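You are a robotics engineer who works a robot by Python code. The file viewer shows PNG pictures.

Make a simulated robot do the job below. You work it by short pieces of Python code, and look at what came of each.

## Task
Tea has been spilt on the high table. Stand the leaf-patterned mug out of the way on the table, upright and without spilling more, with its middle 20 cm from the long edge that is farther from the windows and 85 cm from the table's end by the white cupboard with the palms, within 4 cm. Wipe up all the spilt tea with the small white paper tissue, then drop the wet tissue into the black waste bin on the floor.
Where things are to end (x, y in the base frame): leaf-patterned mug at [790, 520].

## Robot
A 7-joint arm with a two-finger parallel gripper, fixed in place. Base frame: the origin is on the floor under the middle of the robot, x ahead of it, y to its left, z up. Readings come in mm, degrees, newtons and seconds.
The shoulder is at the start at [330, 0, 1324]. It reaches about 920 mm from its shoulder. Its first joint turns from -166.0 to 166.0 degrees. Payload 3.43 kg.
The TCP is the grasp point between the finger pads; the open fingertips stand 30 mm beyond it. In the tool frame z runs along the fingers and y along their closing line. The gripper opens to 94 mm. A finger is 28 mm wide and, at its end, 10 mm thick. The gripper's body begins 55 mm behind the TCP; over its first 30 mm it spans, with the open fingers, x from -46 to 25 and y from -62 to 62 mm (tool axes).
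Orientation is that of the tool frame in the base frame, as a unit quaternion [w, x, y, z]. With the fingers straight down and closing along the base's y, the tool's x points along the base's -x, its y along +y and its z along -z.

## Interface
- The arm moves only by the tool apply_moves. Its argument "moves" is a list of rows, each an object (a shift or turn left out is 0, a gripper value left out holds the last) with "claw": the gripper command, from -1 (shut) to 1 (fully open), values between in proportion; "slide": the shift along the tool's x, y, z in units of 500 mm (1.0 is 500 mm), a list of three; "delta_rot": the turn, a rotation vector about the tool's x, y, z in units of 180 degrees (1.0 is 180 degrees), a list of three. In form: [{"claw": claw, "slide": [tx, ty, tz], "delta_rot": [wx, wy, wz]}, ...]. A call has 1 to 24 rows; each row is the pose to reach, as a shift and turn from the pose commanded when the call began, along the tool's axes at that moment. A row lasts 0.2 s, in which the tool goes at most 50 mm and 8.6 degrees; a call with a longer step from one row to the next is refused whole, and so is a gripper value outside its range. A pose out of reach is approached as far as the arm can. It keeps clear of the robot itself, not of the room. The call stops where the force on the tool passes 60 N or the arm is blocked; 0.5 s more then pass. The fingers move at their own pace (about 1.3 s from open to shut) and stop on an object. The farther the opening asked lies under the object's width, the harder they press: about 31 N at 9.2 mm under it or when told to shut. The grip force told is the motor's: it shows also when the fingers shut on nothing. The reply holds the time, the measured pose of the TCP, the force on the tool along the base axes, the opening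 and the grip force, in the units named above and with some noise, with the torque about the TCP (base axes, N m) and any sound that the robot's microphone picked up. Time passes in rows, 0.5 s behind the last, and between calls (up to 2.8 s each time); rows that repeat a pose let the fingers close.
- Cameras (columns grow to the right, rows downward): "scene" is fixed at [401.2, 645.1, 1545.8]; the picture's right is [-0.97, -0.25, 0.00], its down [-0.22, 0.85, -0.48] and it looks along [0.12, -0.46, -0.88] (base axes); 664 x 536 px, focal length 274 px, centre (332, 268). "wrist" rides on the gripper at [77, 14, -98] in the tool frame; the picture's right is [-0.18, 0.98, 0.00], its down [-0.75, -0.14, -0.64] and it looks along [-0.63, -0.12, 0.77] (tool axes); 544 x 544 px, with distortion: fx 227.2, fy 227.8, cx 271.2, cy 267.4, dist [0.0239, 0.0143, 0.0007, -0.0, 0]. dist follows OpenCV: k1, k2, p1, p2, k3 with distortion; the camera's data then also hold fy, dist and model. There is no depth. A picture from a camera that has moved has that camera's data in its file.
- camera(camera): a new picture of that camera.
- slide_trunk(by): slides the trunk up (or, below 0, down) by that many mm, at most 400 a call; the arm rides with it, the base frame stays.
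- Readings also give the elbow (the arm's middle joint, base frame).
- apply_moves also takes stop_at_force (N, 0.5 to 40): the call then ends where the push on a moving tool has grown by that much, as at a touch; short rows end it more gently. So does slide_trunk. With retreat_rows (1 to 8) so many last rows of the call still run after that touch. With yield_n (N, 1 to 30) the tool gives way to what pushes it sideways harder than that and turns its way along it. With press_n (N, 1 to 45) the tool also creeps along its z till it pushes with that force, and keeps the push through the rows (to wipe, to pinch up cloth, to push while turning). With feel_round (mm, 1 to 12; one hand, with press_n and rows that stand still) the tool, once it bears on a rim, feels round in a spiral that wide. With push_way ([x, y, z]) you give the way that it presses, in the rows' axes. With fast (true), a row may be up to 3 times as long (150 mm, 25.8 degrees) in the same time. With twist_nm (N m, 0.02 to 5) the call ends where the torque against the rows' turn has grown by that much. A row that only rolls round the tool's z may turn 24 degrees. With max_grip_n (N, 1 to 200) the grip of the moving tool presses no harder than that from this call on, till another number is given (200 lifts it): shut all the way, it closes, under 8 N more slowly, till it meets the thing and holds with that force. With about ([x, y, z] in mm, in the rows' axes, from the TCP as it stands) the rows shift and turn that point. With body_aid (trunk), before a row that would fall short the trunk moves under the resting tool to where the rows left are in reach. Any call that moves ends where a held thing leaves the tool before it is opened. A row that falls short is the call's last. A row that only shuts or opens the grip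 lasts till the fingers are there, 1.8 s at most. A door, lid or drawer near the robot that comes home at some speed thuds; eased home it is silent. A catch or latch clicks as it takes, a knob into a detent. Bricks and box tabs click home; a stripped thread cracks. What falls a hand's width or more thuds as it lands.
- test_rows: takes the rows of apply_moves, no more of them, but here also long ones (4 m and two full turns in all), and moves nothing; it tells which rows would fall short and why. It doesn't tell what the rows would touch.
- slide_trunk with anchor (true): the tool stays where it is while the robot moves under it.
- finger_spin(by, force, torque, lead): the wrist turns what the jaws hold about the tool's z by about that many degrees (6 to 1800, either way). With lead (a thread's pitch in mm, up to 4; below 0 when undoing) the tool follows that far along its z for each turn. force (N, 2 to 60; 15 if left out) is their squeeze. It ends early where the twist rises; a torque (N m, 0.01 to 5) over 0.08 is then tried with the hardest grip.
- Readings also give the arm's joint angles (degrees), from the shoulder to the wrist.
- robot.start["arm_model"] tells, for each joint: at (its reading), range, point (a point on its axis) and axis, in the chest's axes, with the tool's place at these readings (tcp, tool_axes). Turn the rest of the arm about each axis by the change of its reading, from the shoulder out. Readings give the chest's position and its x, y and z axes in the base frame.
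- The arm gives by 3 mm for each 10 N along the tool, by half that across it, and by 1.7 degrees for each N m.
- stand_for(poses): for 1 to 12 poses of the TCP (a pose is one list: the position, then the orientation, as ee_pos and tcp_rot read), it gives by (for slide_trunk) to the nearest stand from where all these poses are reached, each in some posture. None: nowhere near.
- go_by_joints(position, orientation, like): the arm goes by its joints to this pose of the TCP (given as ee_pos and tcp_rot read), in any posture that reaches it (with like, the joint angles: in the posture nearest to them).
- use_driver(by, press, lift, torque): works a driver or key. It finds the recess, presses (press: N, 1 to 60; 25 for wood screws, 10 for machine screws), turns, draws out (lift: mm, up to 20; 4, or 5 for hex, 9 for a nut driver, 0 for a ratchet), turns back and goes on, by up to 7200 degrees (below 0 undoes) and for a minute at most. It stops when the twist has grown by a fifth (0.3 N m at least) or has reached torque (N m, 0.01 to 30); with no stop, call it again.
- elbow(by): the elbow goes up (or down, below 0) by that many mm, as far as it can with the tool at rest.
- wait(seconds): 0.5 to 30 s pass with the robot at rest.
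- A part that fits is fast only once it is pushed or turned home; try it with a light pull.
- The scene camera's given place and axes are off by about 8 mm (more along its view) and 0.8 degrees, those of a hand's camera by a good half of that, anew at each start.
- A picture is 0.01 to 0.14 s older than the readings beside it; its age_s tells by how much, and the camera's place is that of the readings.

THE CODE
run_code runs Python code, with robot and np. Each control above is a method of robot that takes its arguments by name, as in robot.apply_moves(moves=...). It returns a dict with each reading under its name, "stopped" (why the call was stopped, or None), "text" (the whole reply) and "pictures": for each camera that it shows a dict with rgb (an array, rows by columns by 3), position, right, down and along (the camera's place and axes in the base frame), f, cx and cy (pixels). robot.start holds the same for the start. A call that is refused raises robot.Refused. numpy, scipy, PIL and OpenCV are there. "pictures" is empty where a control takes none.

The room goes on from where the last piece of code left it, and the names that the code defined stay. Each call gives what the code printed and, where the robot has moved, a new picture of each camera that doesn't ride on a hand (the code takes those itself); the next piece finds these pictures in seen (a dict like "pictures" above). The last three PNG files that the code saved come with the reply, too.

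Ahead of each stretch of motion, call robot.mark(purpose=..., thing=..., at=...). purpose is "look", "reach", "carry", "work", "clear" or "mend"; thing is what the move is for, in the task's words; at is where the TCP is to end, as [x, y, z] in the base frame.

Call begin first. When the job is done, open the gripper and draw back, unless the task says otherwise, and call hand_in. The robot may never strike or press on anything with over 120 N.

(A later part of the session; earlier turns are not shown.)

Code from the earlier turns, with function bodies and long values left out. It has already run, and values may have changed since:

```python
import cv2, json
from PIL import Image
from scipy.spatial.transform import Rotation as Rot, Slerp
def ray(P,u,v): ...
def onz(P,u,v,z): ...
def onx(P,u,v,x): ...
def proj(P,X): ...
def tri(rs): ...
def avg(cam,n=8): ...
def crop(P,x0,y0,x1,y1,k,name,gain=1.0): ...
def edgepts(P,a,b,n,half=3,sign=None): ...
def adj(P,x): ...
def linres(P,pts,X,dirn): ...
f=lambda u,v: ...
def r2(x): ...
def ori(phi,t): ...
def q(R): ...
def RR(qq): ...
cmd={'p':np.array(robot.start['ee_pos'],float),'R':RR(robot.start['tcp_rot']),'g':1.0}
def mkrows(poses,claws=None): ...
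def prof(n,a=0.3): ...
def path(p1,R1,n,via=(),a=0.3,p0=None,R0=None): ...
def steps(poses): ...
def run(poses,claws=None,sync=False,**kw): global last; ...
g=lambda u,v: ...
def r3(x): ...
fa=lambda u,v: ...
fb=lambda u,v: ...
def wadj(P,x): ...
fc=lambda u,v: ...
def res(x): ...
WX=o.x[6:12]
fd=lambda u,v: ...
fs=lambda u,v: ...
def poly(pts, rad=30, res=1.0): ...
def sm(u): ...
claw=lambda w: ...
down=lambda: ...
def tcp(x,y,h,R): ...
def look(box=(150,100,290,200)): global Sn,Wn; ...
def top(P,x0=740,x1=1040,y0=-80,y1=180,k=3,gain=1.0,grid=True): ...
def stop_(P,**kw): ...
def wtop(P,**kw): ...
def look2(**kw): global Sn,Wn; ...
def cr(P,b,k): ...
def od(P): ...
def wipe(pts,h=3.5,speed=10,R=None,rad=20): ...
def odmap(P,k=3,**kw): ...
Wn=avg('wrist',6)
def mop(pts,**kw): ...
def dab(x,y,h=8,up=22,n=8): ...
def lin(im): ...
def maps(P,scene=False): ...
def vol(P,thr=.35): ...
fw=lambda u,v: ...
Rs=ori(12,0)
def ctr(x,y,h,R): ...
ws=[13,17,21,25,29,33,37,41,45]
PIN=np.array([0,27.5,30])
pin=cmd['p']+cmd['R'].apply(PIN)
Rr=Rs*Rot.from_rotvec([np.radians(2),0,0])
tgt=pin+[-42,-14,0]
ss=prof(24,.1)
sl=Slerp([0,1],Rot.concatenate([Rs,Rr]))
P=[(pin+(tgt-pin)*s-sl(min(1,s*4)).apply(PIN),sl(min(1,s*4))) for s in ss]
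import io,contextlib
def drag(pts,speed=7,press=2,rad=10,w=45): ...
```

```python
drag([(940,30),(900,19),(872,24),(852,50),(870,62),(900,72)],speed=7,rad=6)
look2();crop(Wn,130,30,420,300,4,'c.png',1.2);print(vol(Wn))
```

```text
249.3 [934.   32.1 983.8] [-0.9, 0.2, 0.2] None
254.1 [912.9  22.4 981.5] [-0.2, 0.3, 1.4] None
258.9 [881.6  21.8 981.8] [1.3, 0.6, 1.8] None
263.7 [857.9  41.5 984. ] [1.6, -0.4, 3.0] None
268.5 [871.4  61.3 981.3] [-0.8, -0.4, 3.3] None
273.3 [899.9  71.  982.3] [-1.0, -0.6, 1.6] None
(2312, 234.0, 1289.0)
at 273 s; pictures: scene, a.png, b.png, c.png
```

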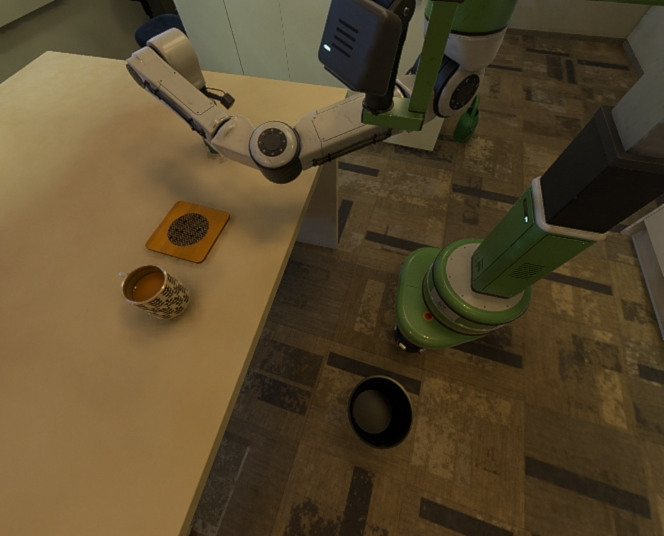

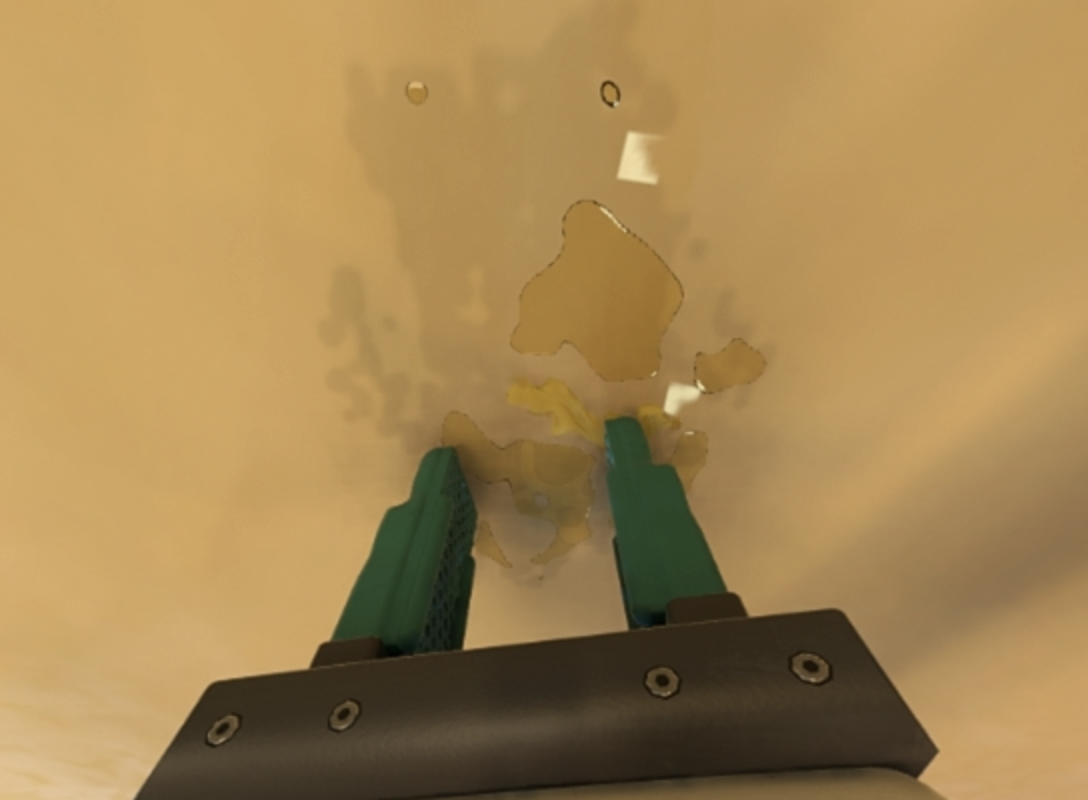

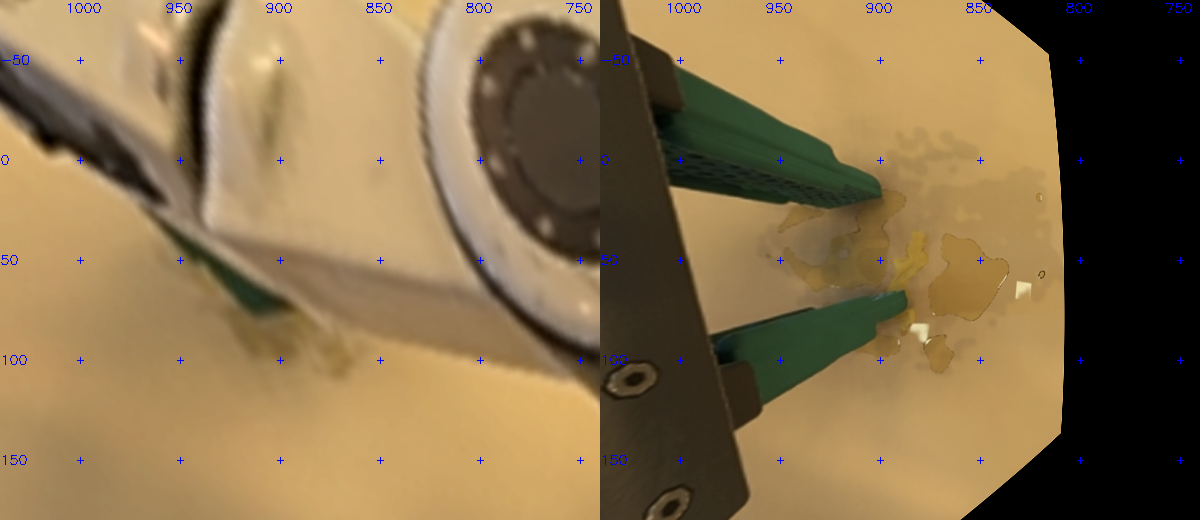

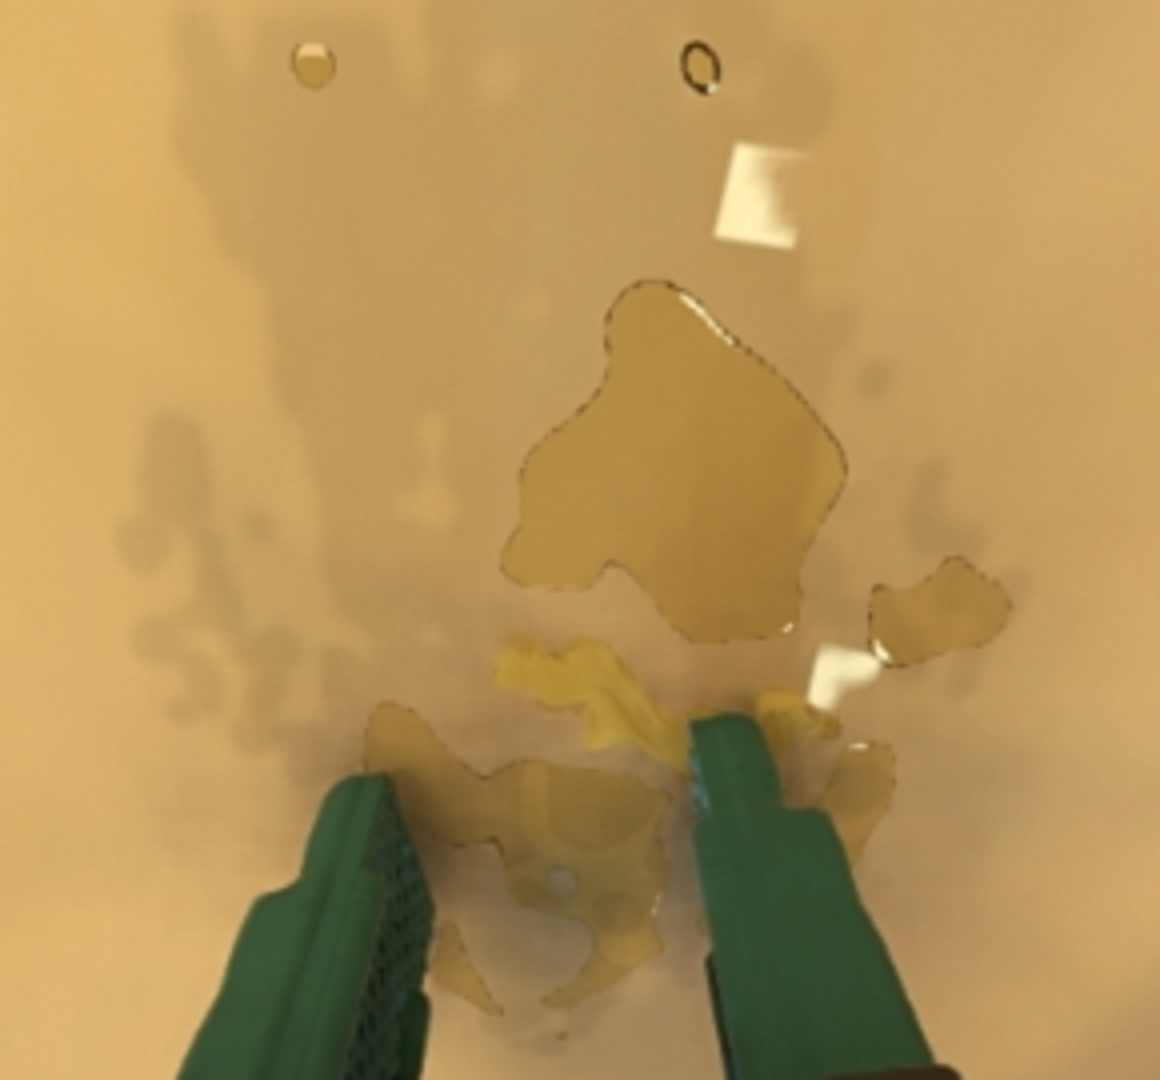

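```python
drag([(868,76),(836,66)],speed=9,press=1.5)
Rs=ori(12,0)
p1=cmd['p']+[22,8,22]
robot.mark(purpose='work',thing='spilt tea',at=[float(v) for v in p1])
r=run(path(p1,Rs,6,via=[cmd['p']+[0,0,20]]),claw(50))
Wa=avg('wrist',6)
last=robot.wait(seconds=12)
look2()
b=(170,130,370,310)
Image.fromarray(np.hstack([cr(Wa,b,4),cr(Wn,b,4)])).save('c.png');print(vol(Wa),vol(Wn))
```

```text
277.2 [869.   75.7 981.7] [2.0, -0.1, 3.8] None
281.0 [836.9  65.6 982.4] [0.7, 0.6, 1.5] None
clock: 282.7
ee_pos: [864.3, 48.7, 1033.5]
tcp_rot: [-0.001, -0.104, 0.995, -0.001]
wrist_force: [1.1, -0.3, -0.5]
torque: [0.02, 0.0, -0.03]
grip_width: 50.4
finger_force: 0.0
joint angles: [-47.3, 84.3, 77.6, 81.6, -82.5, -101.4, -44.8]
elbow: [610.5, 246.4, 1179.2]
joints allow a turn about the tool's z of: [60.0, -130.0]
trunk travel left (down, up): [-404.0, 206.0]
chest position: [330.9, 0.1, 1208.4]
chest axes: [[1.0, 0.0, -0.0002], [0.0, 1.0, -0.0001], [0.0002, 0.0001, 1.0]]
(1772, 92.0, 833.0) (1790, 89.0, 835.0)
at 295 s; pictures: scene, a.png, b.png, c.png
```

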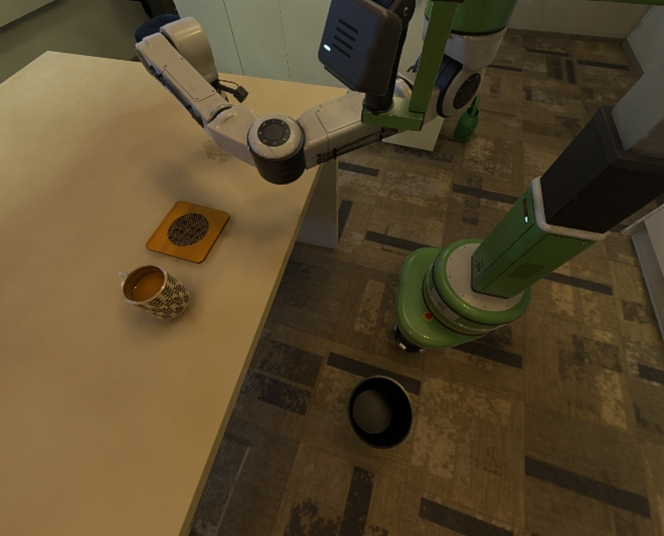

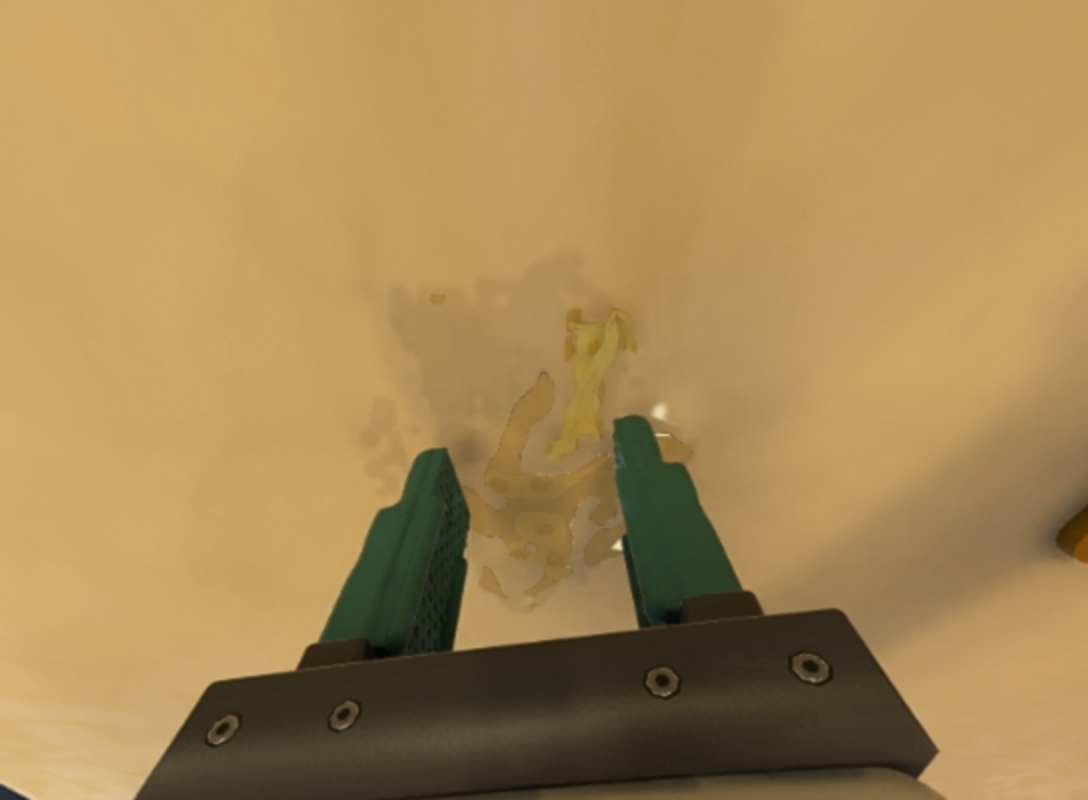

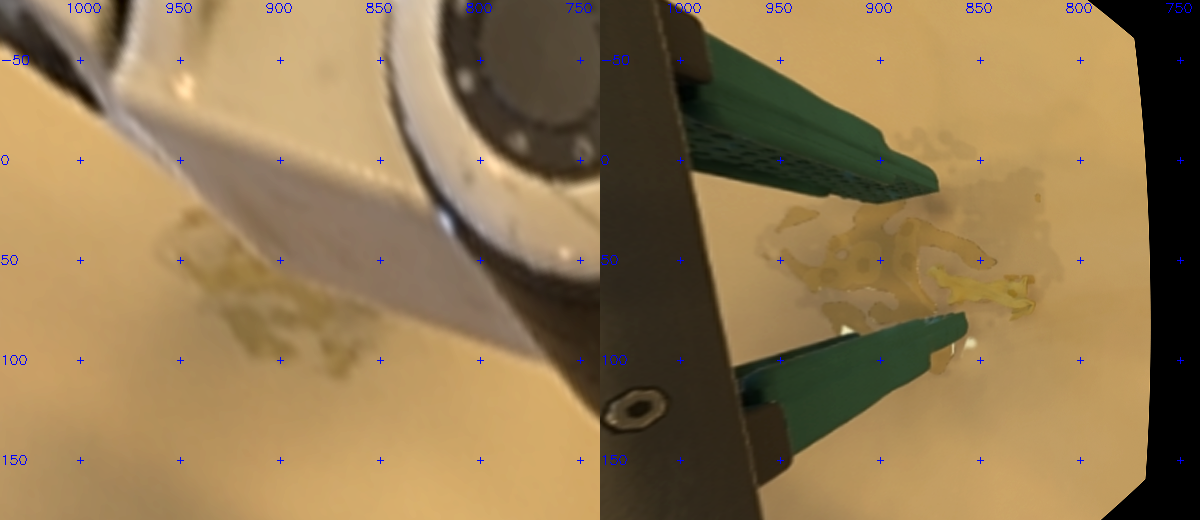

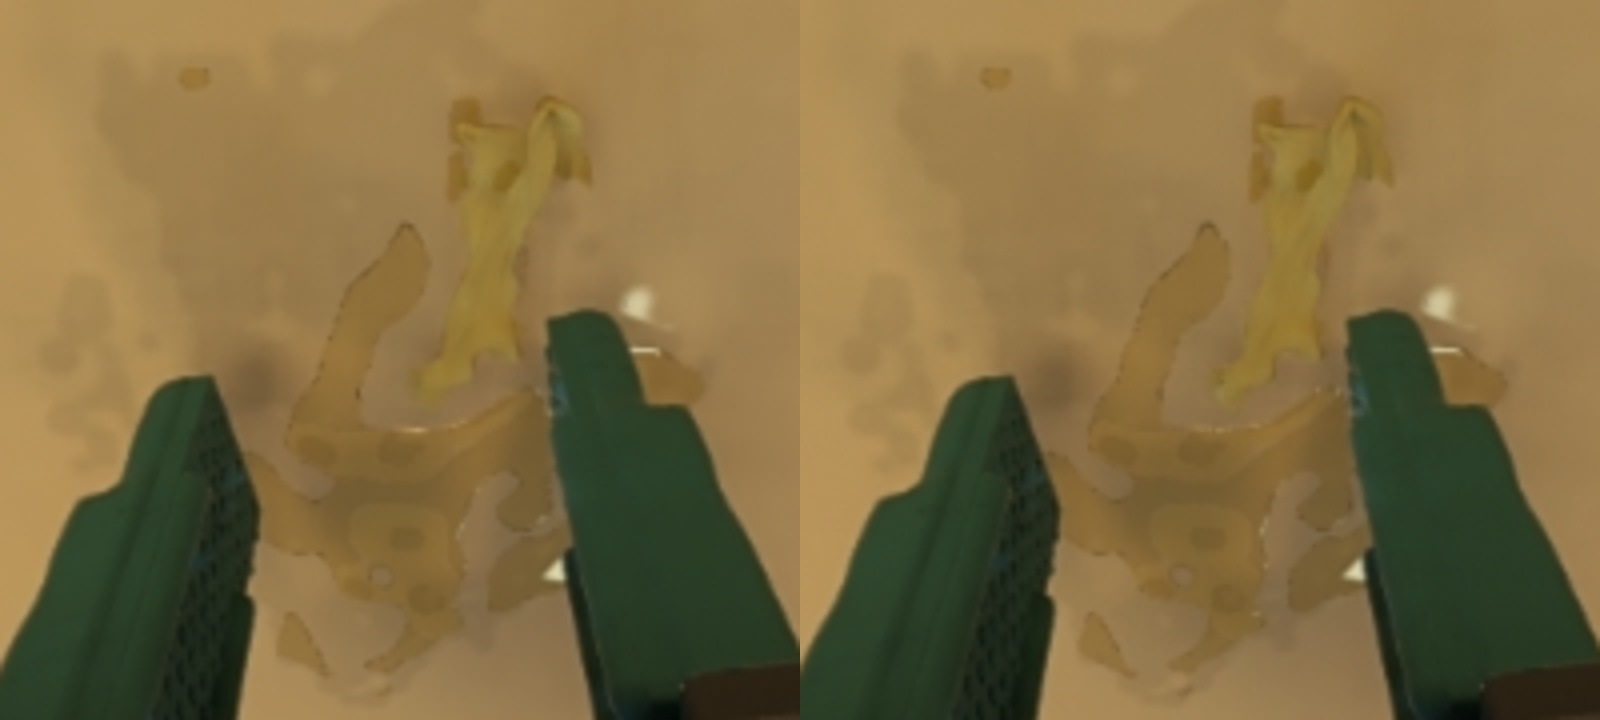

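```python
Rs=ori(0,0);PIN=np.array([0,0,30])
robot.mark(purpose='work',thing='spilt tea',at=[float(v) for v in ctr(853,64,1,Rs)])
P=path(ctr(853,64,8,Rs),Rs,9)+[(ctr(853,64,h,Rs),Rs) for h in (6,4,2.5,2)]
r=run(P,-1.0,max_grip_n=200)
Wa=avg('wrist',4)
drag([(885,52),(935,52)],speed=10,press=7,w=0)
look2();print(vol(Wn))
b=(170,30,370,300)
Image.fromarray(np.hstack([cr(Wa,b,3),cr(Wn,b,3)])).save('c.png')
```

```text
clock: 297.6
ee_pos: [853.6, 64.2, 1012.3]
tcp_rot: [0.0, -0.002, 1.0, -0.001]
wrist_force: [0.3, -0.8, 0.6]
torque: [0.04, 0.0, 0.02]
grip_width: 0.0
finger_force: 22.4
joint angles: [-50.3, 82.1, 78.8, 84.2, -81.1, -100.2, -32.6]
elbow: [593.1, 262.5, 1166.3]
joints allow a turn about the tool's z of: [60.0, -140.0]
trunk travel left (down, up): [-404.0, 206.0]
chest position: [330.9, 0.1, 1208.4]
chest axes: [[1.0, 0.0, -0.0002], [0.0, 1.0, -0.0001], [0.0002, 0.0001, 1.0]]
302.1 [893.1  51.  982.3] [-2.1, -0.1, 6.8] None
306.9 [934.5  51.1 982.4] [-2.7, 0.0, 5.4] None
(3948, 407.0, 2610.0)
at 307 s; pictures: scene, a.png, b.png, c.png
```

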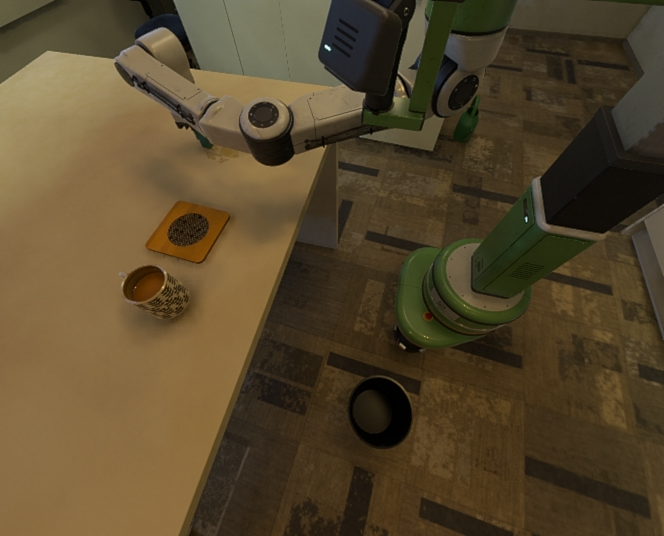

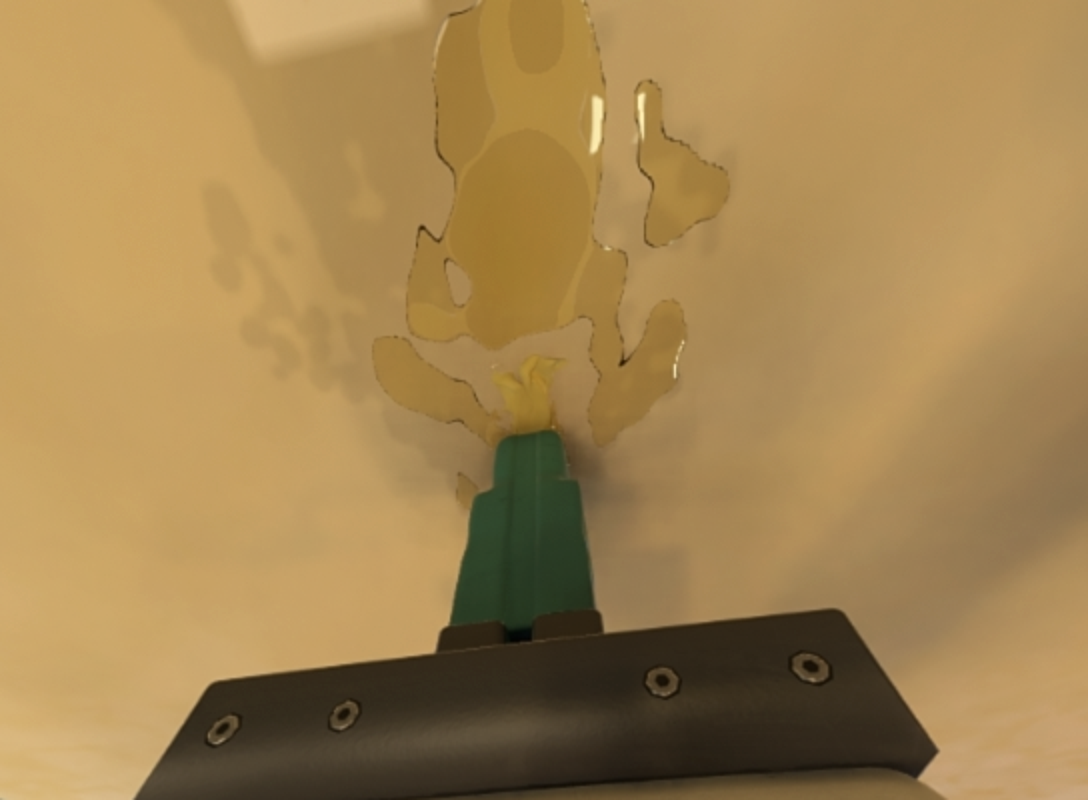

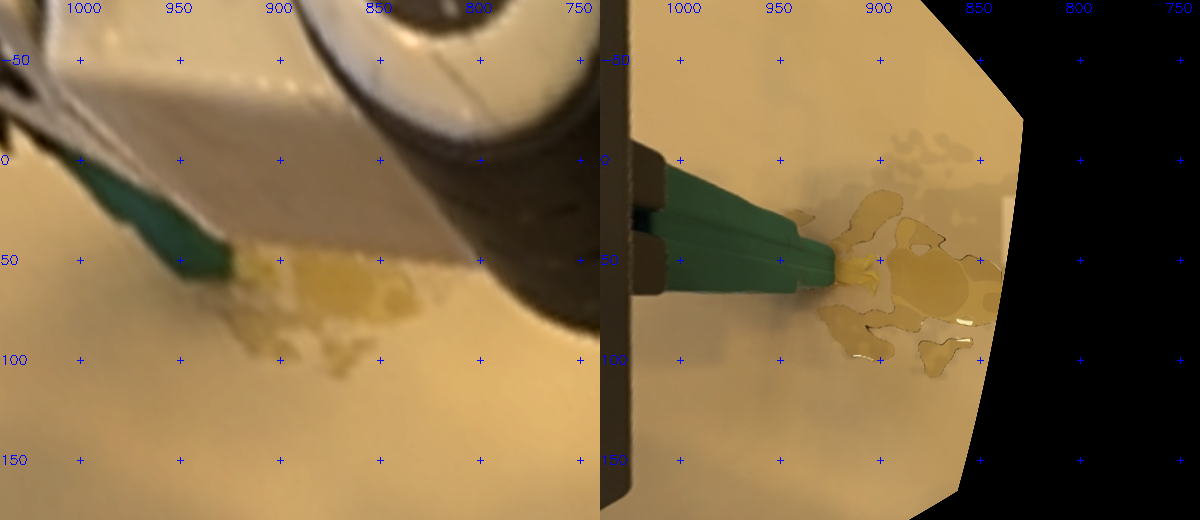

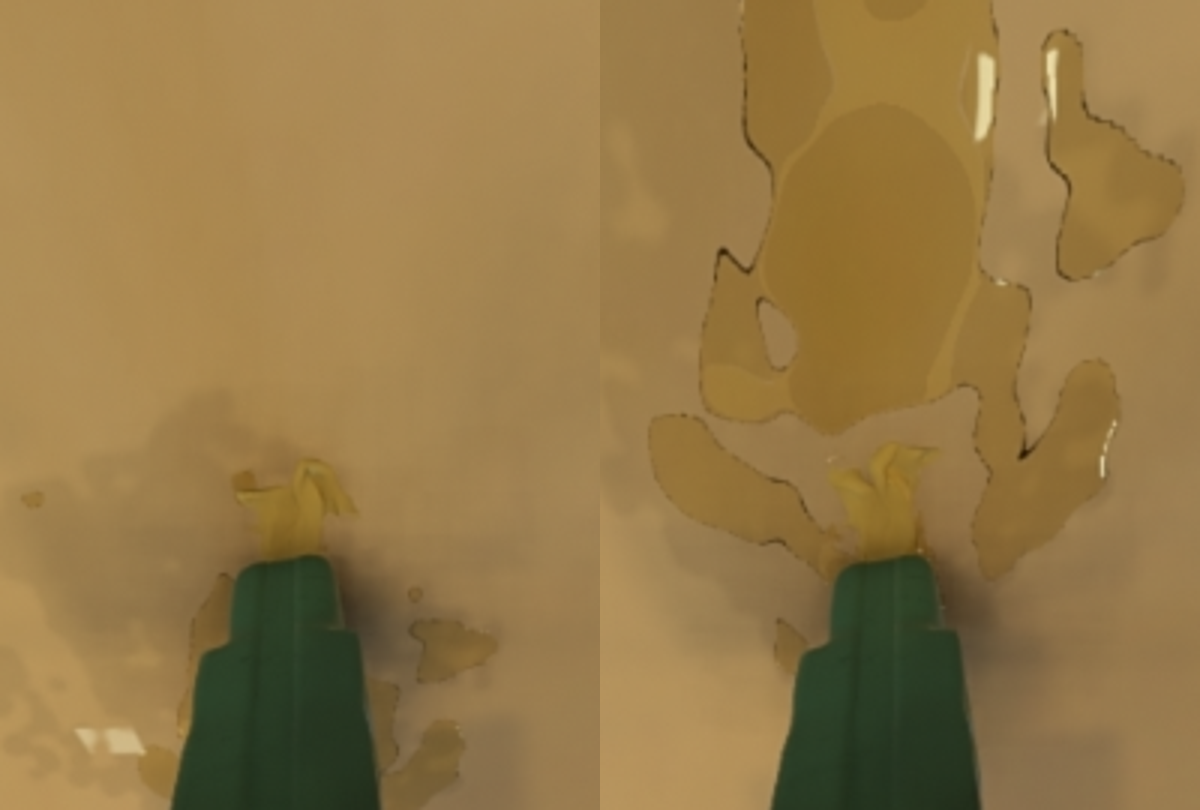

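```python
W307=Wn
drag([(885,56),(850,66),(885,58),(935,52)],speed=7,press=1,w=0,rad=4)
look2();print(vol(Wn))
b=(170,0,380,270)
Image.fromarray(np.hstack([cr(W307,b,3),cr(Wn,b,3)])).save('c.png')
```

```text
311.5 [907.1  53.8 982.4] [0.8, -0.5, 1.1] None
315.8 [879.   56.5 981.9] [0.6, -0.2, 1.3] None
320.1 [852.8  63.9 981.4] [0.3, -1.0, 1.6] None
324.7 [880.8  58.5 982.2] [-0.5, -0.7, 0.2] None
329.2 [909.2  54.8 982.4] [-1.4, -0.1, 0.5] None
333.4 [934.9  52.  981.2] [-0.9, 0.4, 0.2] None
(3827, 371.0, 2346.0)
at 333 s; pictures: scene, a.png, b.png, c.png
```

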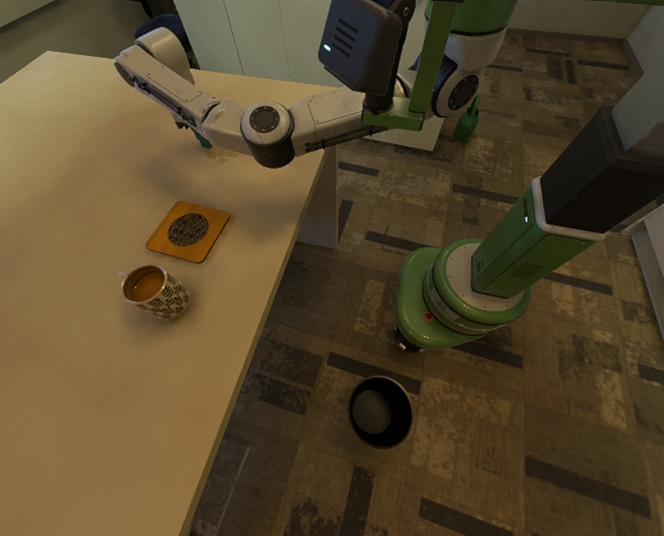

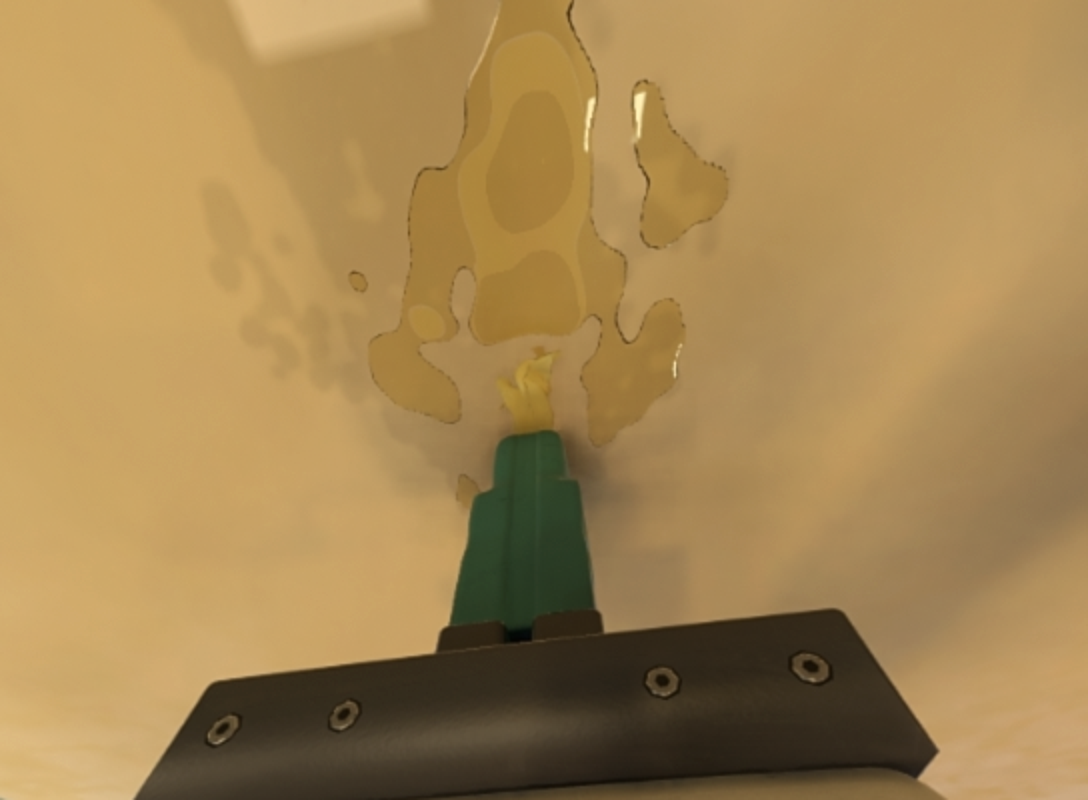

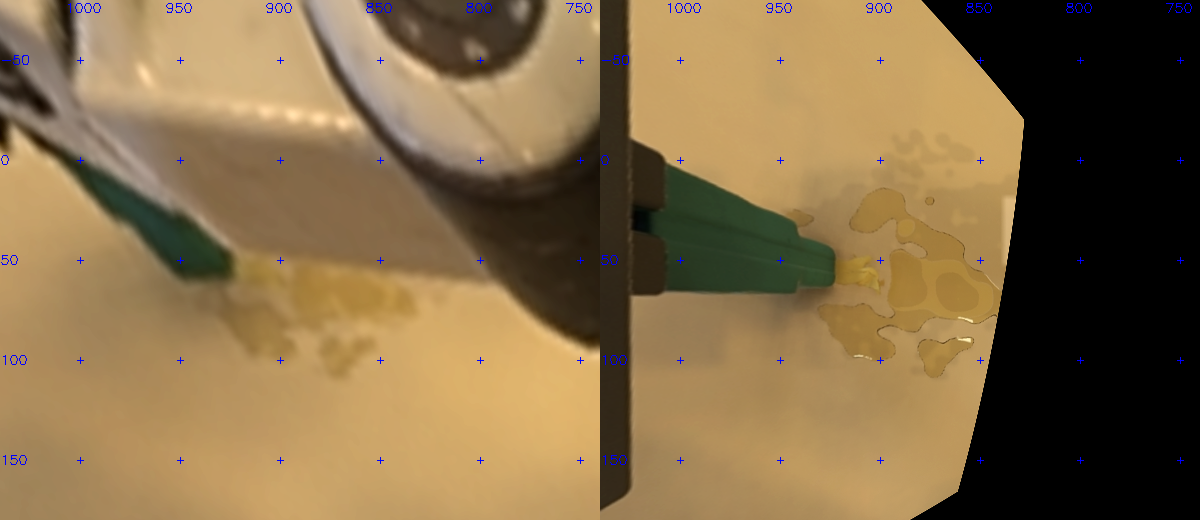

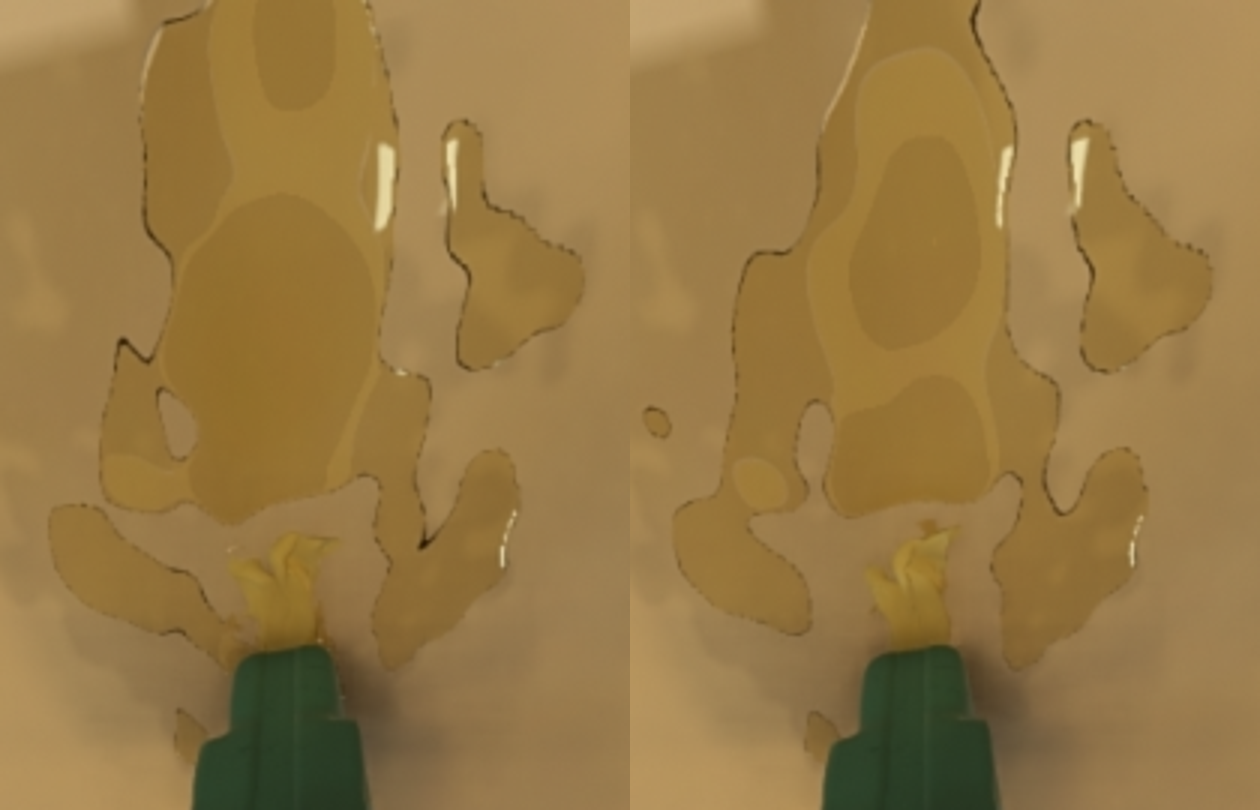

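```python
import time;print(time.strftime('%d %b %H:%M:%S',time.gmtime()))
W333=Wn
drag([(895,58)],speed=12,press=1,w=0,rad=4)
Rs=ori(78,0)
p1=ctr(887,59,14,Rs)
P=path(p1,Rs,13,via=[cmd['p']+[0,0,25]],a=.25)
P=[(cmd['p']+[0,0,4],cmd['R']),(cmd['p']+[0,0,9],cmd['R'])]+[(p+[0,0,9*(1-i/12)],R) for i,(p,R) in enumerate(P)]
print(steps(P),robot.test_rows(moves=mkrows(P))['text'])
robot.mark(purpose='mend',thing='small white paper tissue',at=[float(v) for v in ctr(887,59,1,Rs)])
r=run(P,[-1]*3+[claw(38)]*12)
look2();Wn=avg('wrist',12);crop(Wn,200,180,340,280,9,'c.png',1.25)
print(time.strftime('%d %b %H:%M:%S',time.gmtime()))
```

```text
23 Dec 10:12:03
337.1 [895.1  57.4 982.1] [1.0, 1.1, 0.5] None
(np.float64(5.0), np.float64(7.5604444534054)) every row is in reach
clock: 340.5
ee_pos: [887.7, 59.4, 1025.4]
tcp_rot: [0.0, -0.63, 0.777, 0.002]
wrist_force: [-0.3, -1.0, 0.5]
torque: [-0.03, 0.01, 0.05]
grip_width: 38.0
finger_force: 0.0
joint angles: [-45.3, 83.5, 76.8, 75.4, -80.3, -101.1, -106.4]
elbow: [615.6, 237.3, 1175.0]
joints allow a turn about the tool's z of: [190.0, -70.0]
trunk travel left (down, up): [-404.0, 206.0]
chest position: [330.7, -0.0, 1206.7]
chest axes: [[1.0, 0.0, -0.0002], [0.0, 1.0, -0.0001], [0.0002, 0.0001, 1.0]]
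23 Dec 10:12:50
at 340 s; pictures: scene, a.png, b.png, c.png
```

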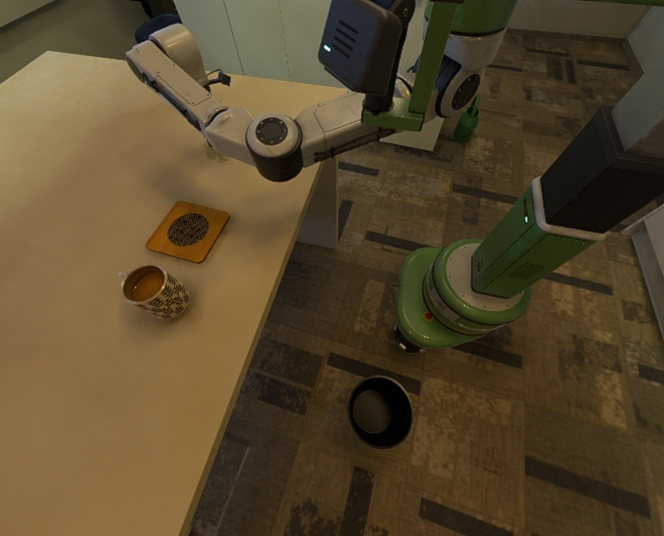

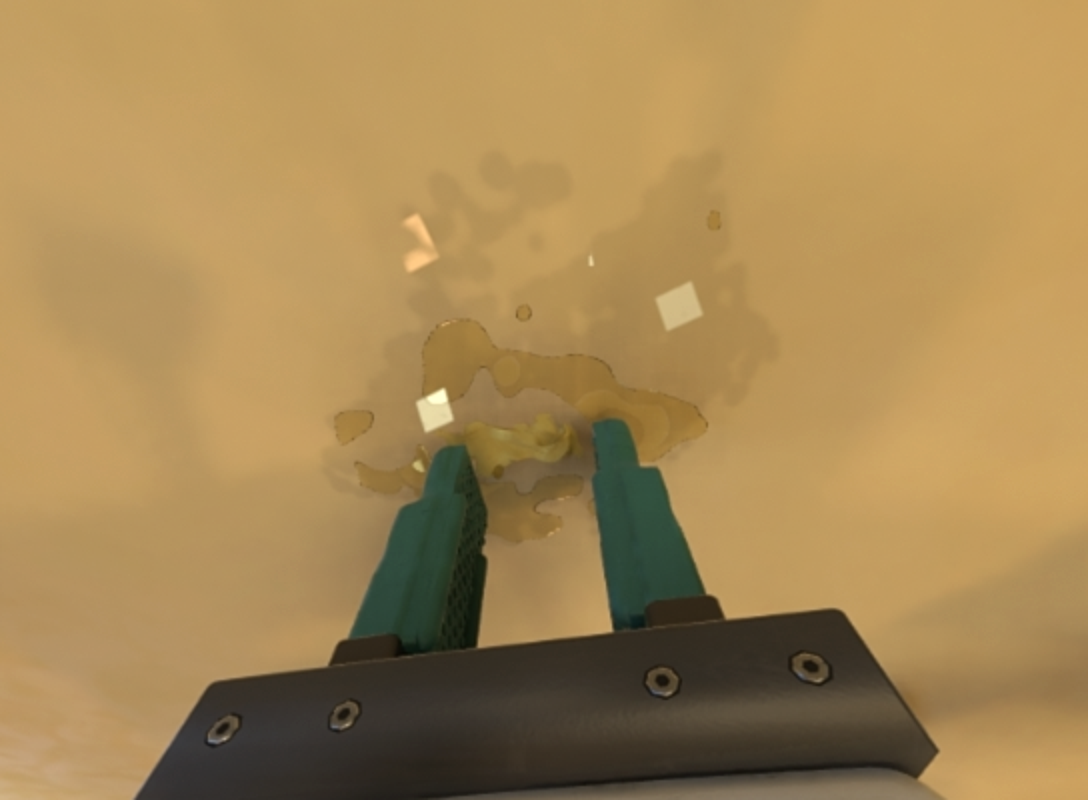

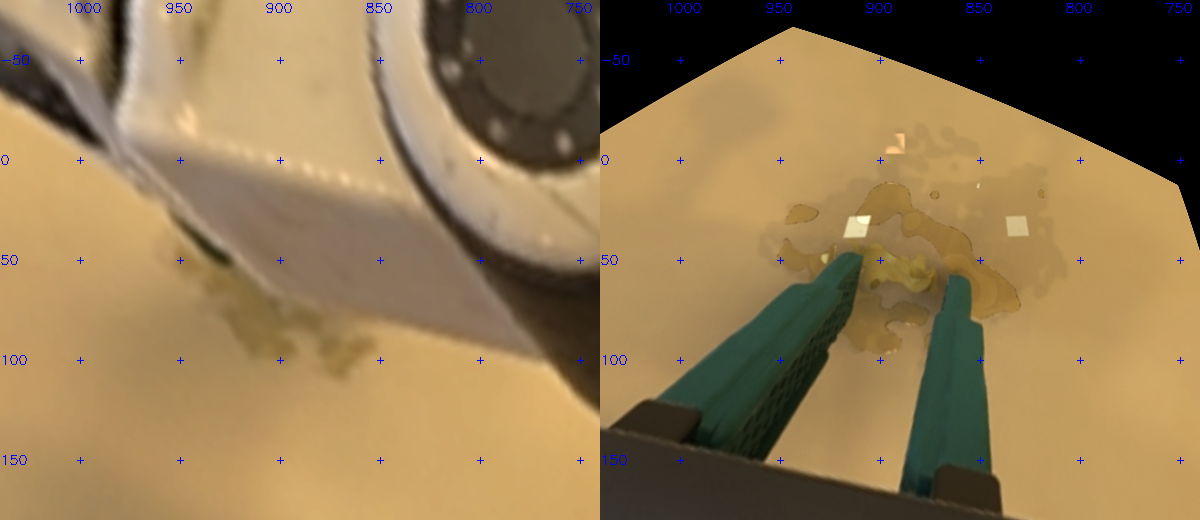

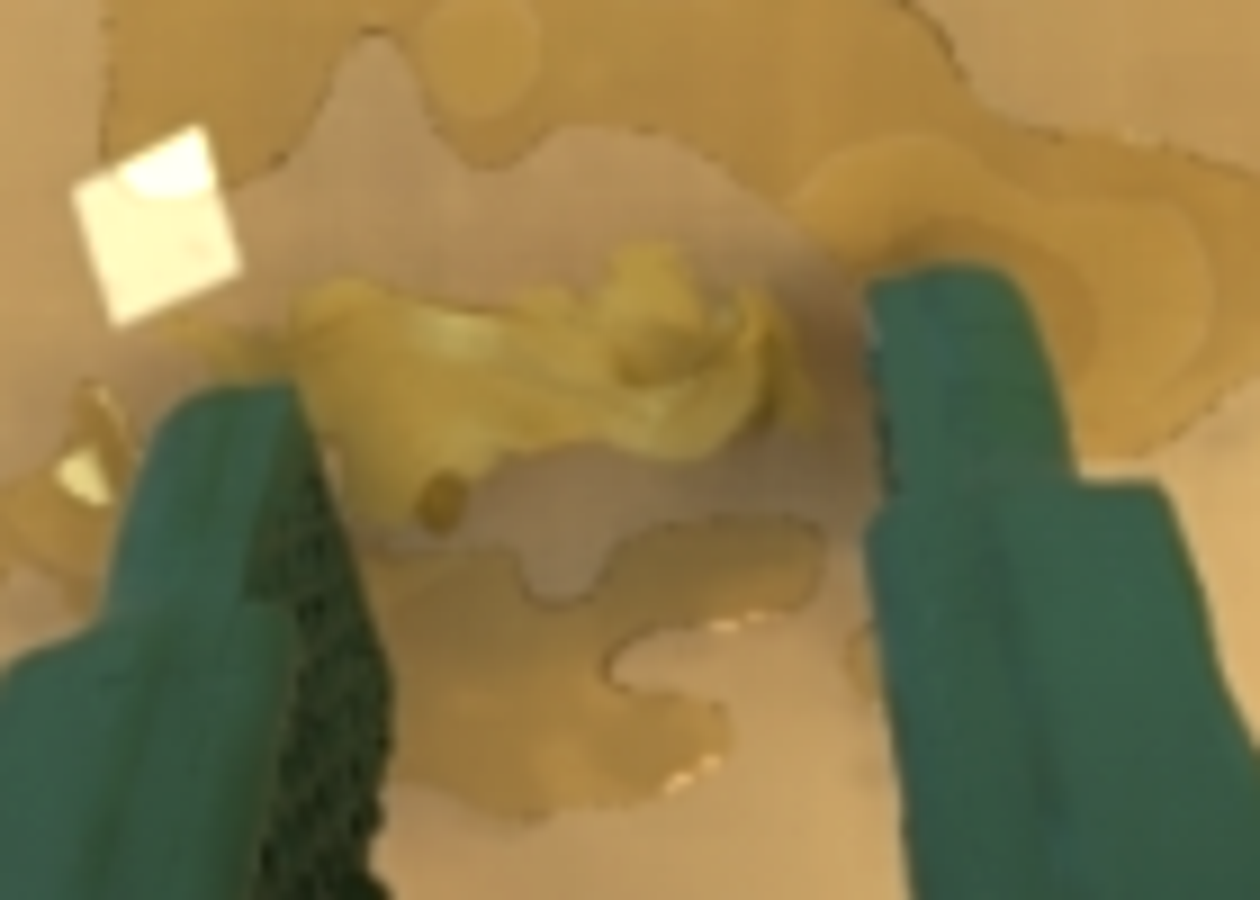

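```python
def zoom(P,x0,x1,y0,y1,k=10,name='c.png',gain=1.25,zt=None):
    Q=wadj(P,WX)
    if zt: Q['zt']=zt
    im=top(Q,x0,x1,y0,y1,k=k,gain=gain,grid=False)
    for x in range(x0,x1,10):
        cv2.putText(im,str(x),(int((x1-x)*k)-15,12),0,.45,(0,0,255),1)
        for y in range(y0,y1,10): cv2.drawMarker(im,(int((x1-x)*k),int((y-y0)*k)),(0,0,255),0,5,1)
    for y in range(y0,y1,10): cv2.putText(im,str(y),(0,int((y-y0)*k)+4),0,.45,(0,0,255),1)
    Image.fromarray(im).save(name)
zoom(Wn,850,950,20,90,11,zt=982)
```

```text
at 340 s; pictures: c.png
```

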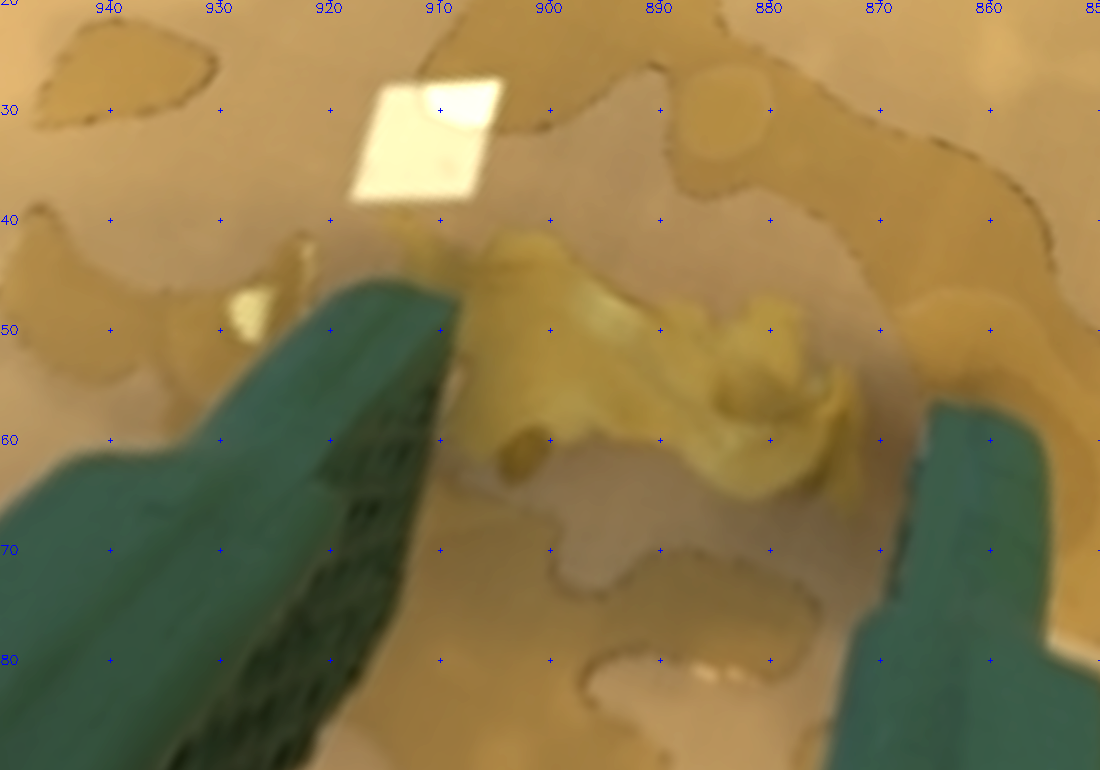

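```python
Rs=ori(66,0)
P=path(ctr(893,51.5,5,Rs),Rs,5)+[(ctr(893,51.5,h,Rs),Rs) for h in (3,1.5,0.5)]
with contextlib.redirect_stdout(io.StringIO()): r=run(P,claw(30))
r=run([(cmd['p'].copy(),Rs)]*4,claw(30),press_n=8);cmd['p'][2]=r['ee_pos'][2]
print('tool torque',Rs.inv().apply(r['torque']))
Wa=avg('wrist',4)
ws=[30,34,38,42,46,50,54,58]
r=run([(cmd['p'].copy(),Rs)]*len(ws),[claw(w) for w in ws],press_n=8);cmd['p'][2]=r['ee_pos'][2]
print('tool torque',Rs.inv().apply(r['torque']))
Wn=avg('wrist',6)
b=(180,180,360,290)
Image.fromarray(np.vstack([cr(Wa,b,6),cr(Wn,b,6)])).save('c.png')
```

```text
clock: 343.3
ee_pos: [893.0, 50.9, 1011.0]
tcp_rot: [-0.002, -0.544, 0.839, 0.002]
wrist_force: [-2.6, -0.2, 7.8]
mean force: [-1.12, 0.74, 6.44]
torque: [0.08, 0.14, -0.03]
grip_width: 30.2
finger_force: 0.5
joint angles: [-43.9, 82.6, 77.5, 74.0, -79.4, -100.2, -94.3]
elbow: [621.8, 228.7, 1170.2]
joints allow a turn about the tool's z of: [260.0, -80.0]
trunk travel left (down, up): [-404.0, 206.0]
chest position: [330.4, -0.0, 1206.8]
chest axes: [[1.0, 0.0, 0.0], [0.0, 1.0, -0.0001], [0.0, 0.0001, 1.0]]
tool torque [-0.16 -0.02  0.03]
clock: 345.7
ee_pos: [893.2, 50.1, 1011.0]
tcp_rot: [0.001, -0.543, 0.84, 0.0]
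wrist_force: [3.5, -1.4, 9.8]
mean force: [2.19, -0.8, 7.67]
torque: [0.1, 0.17, -0.01]
grip_width: 57.2
finger_force: 0.0
joint angles: [-44.0, 82.5, 77.4, 74.3, -79.1, -100.0, -94.3]
elbow: [620.7, 230.2, 1169.7]
joints allow a turn about the tool's z of: [260.0, -80.0]
trunk travel left (down, up): [-404.0, 206.0]
chest position: [330.5, -0.1, 1206.8]
chest axes: [[1.0, -0.0001, -0.0001], [0.0001, 1.0, 0.0], [0.0001, 0.0, 1.0]]
tool torque [-0.2  -0.02  0.01]
at 346 s; pictures: scene, c.png
```

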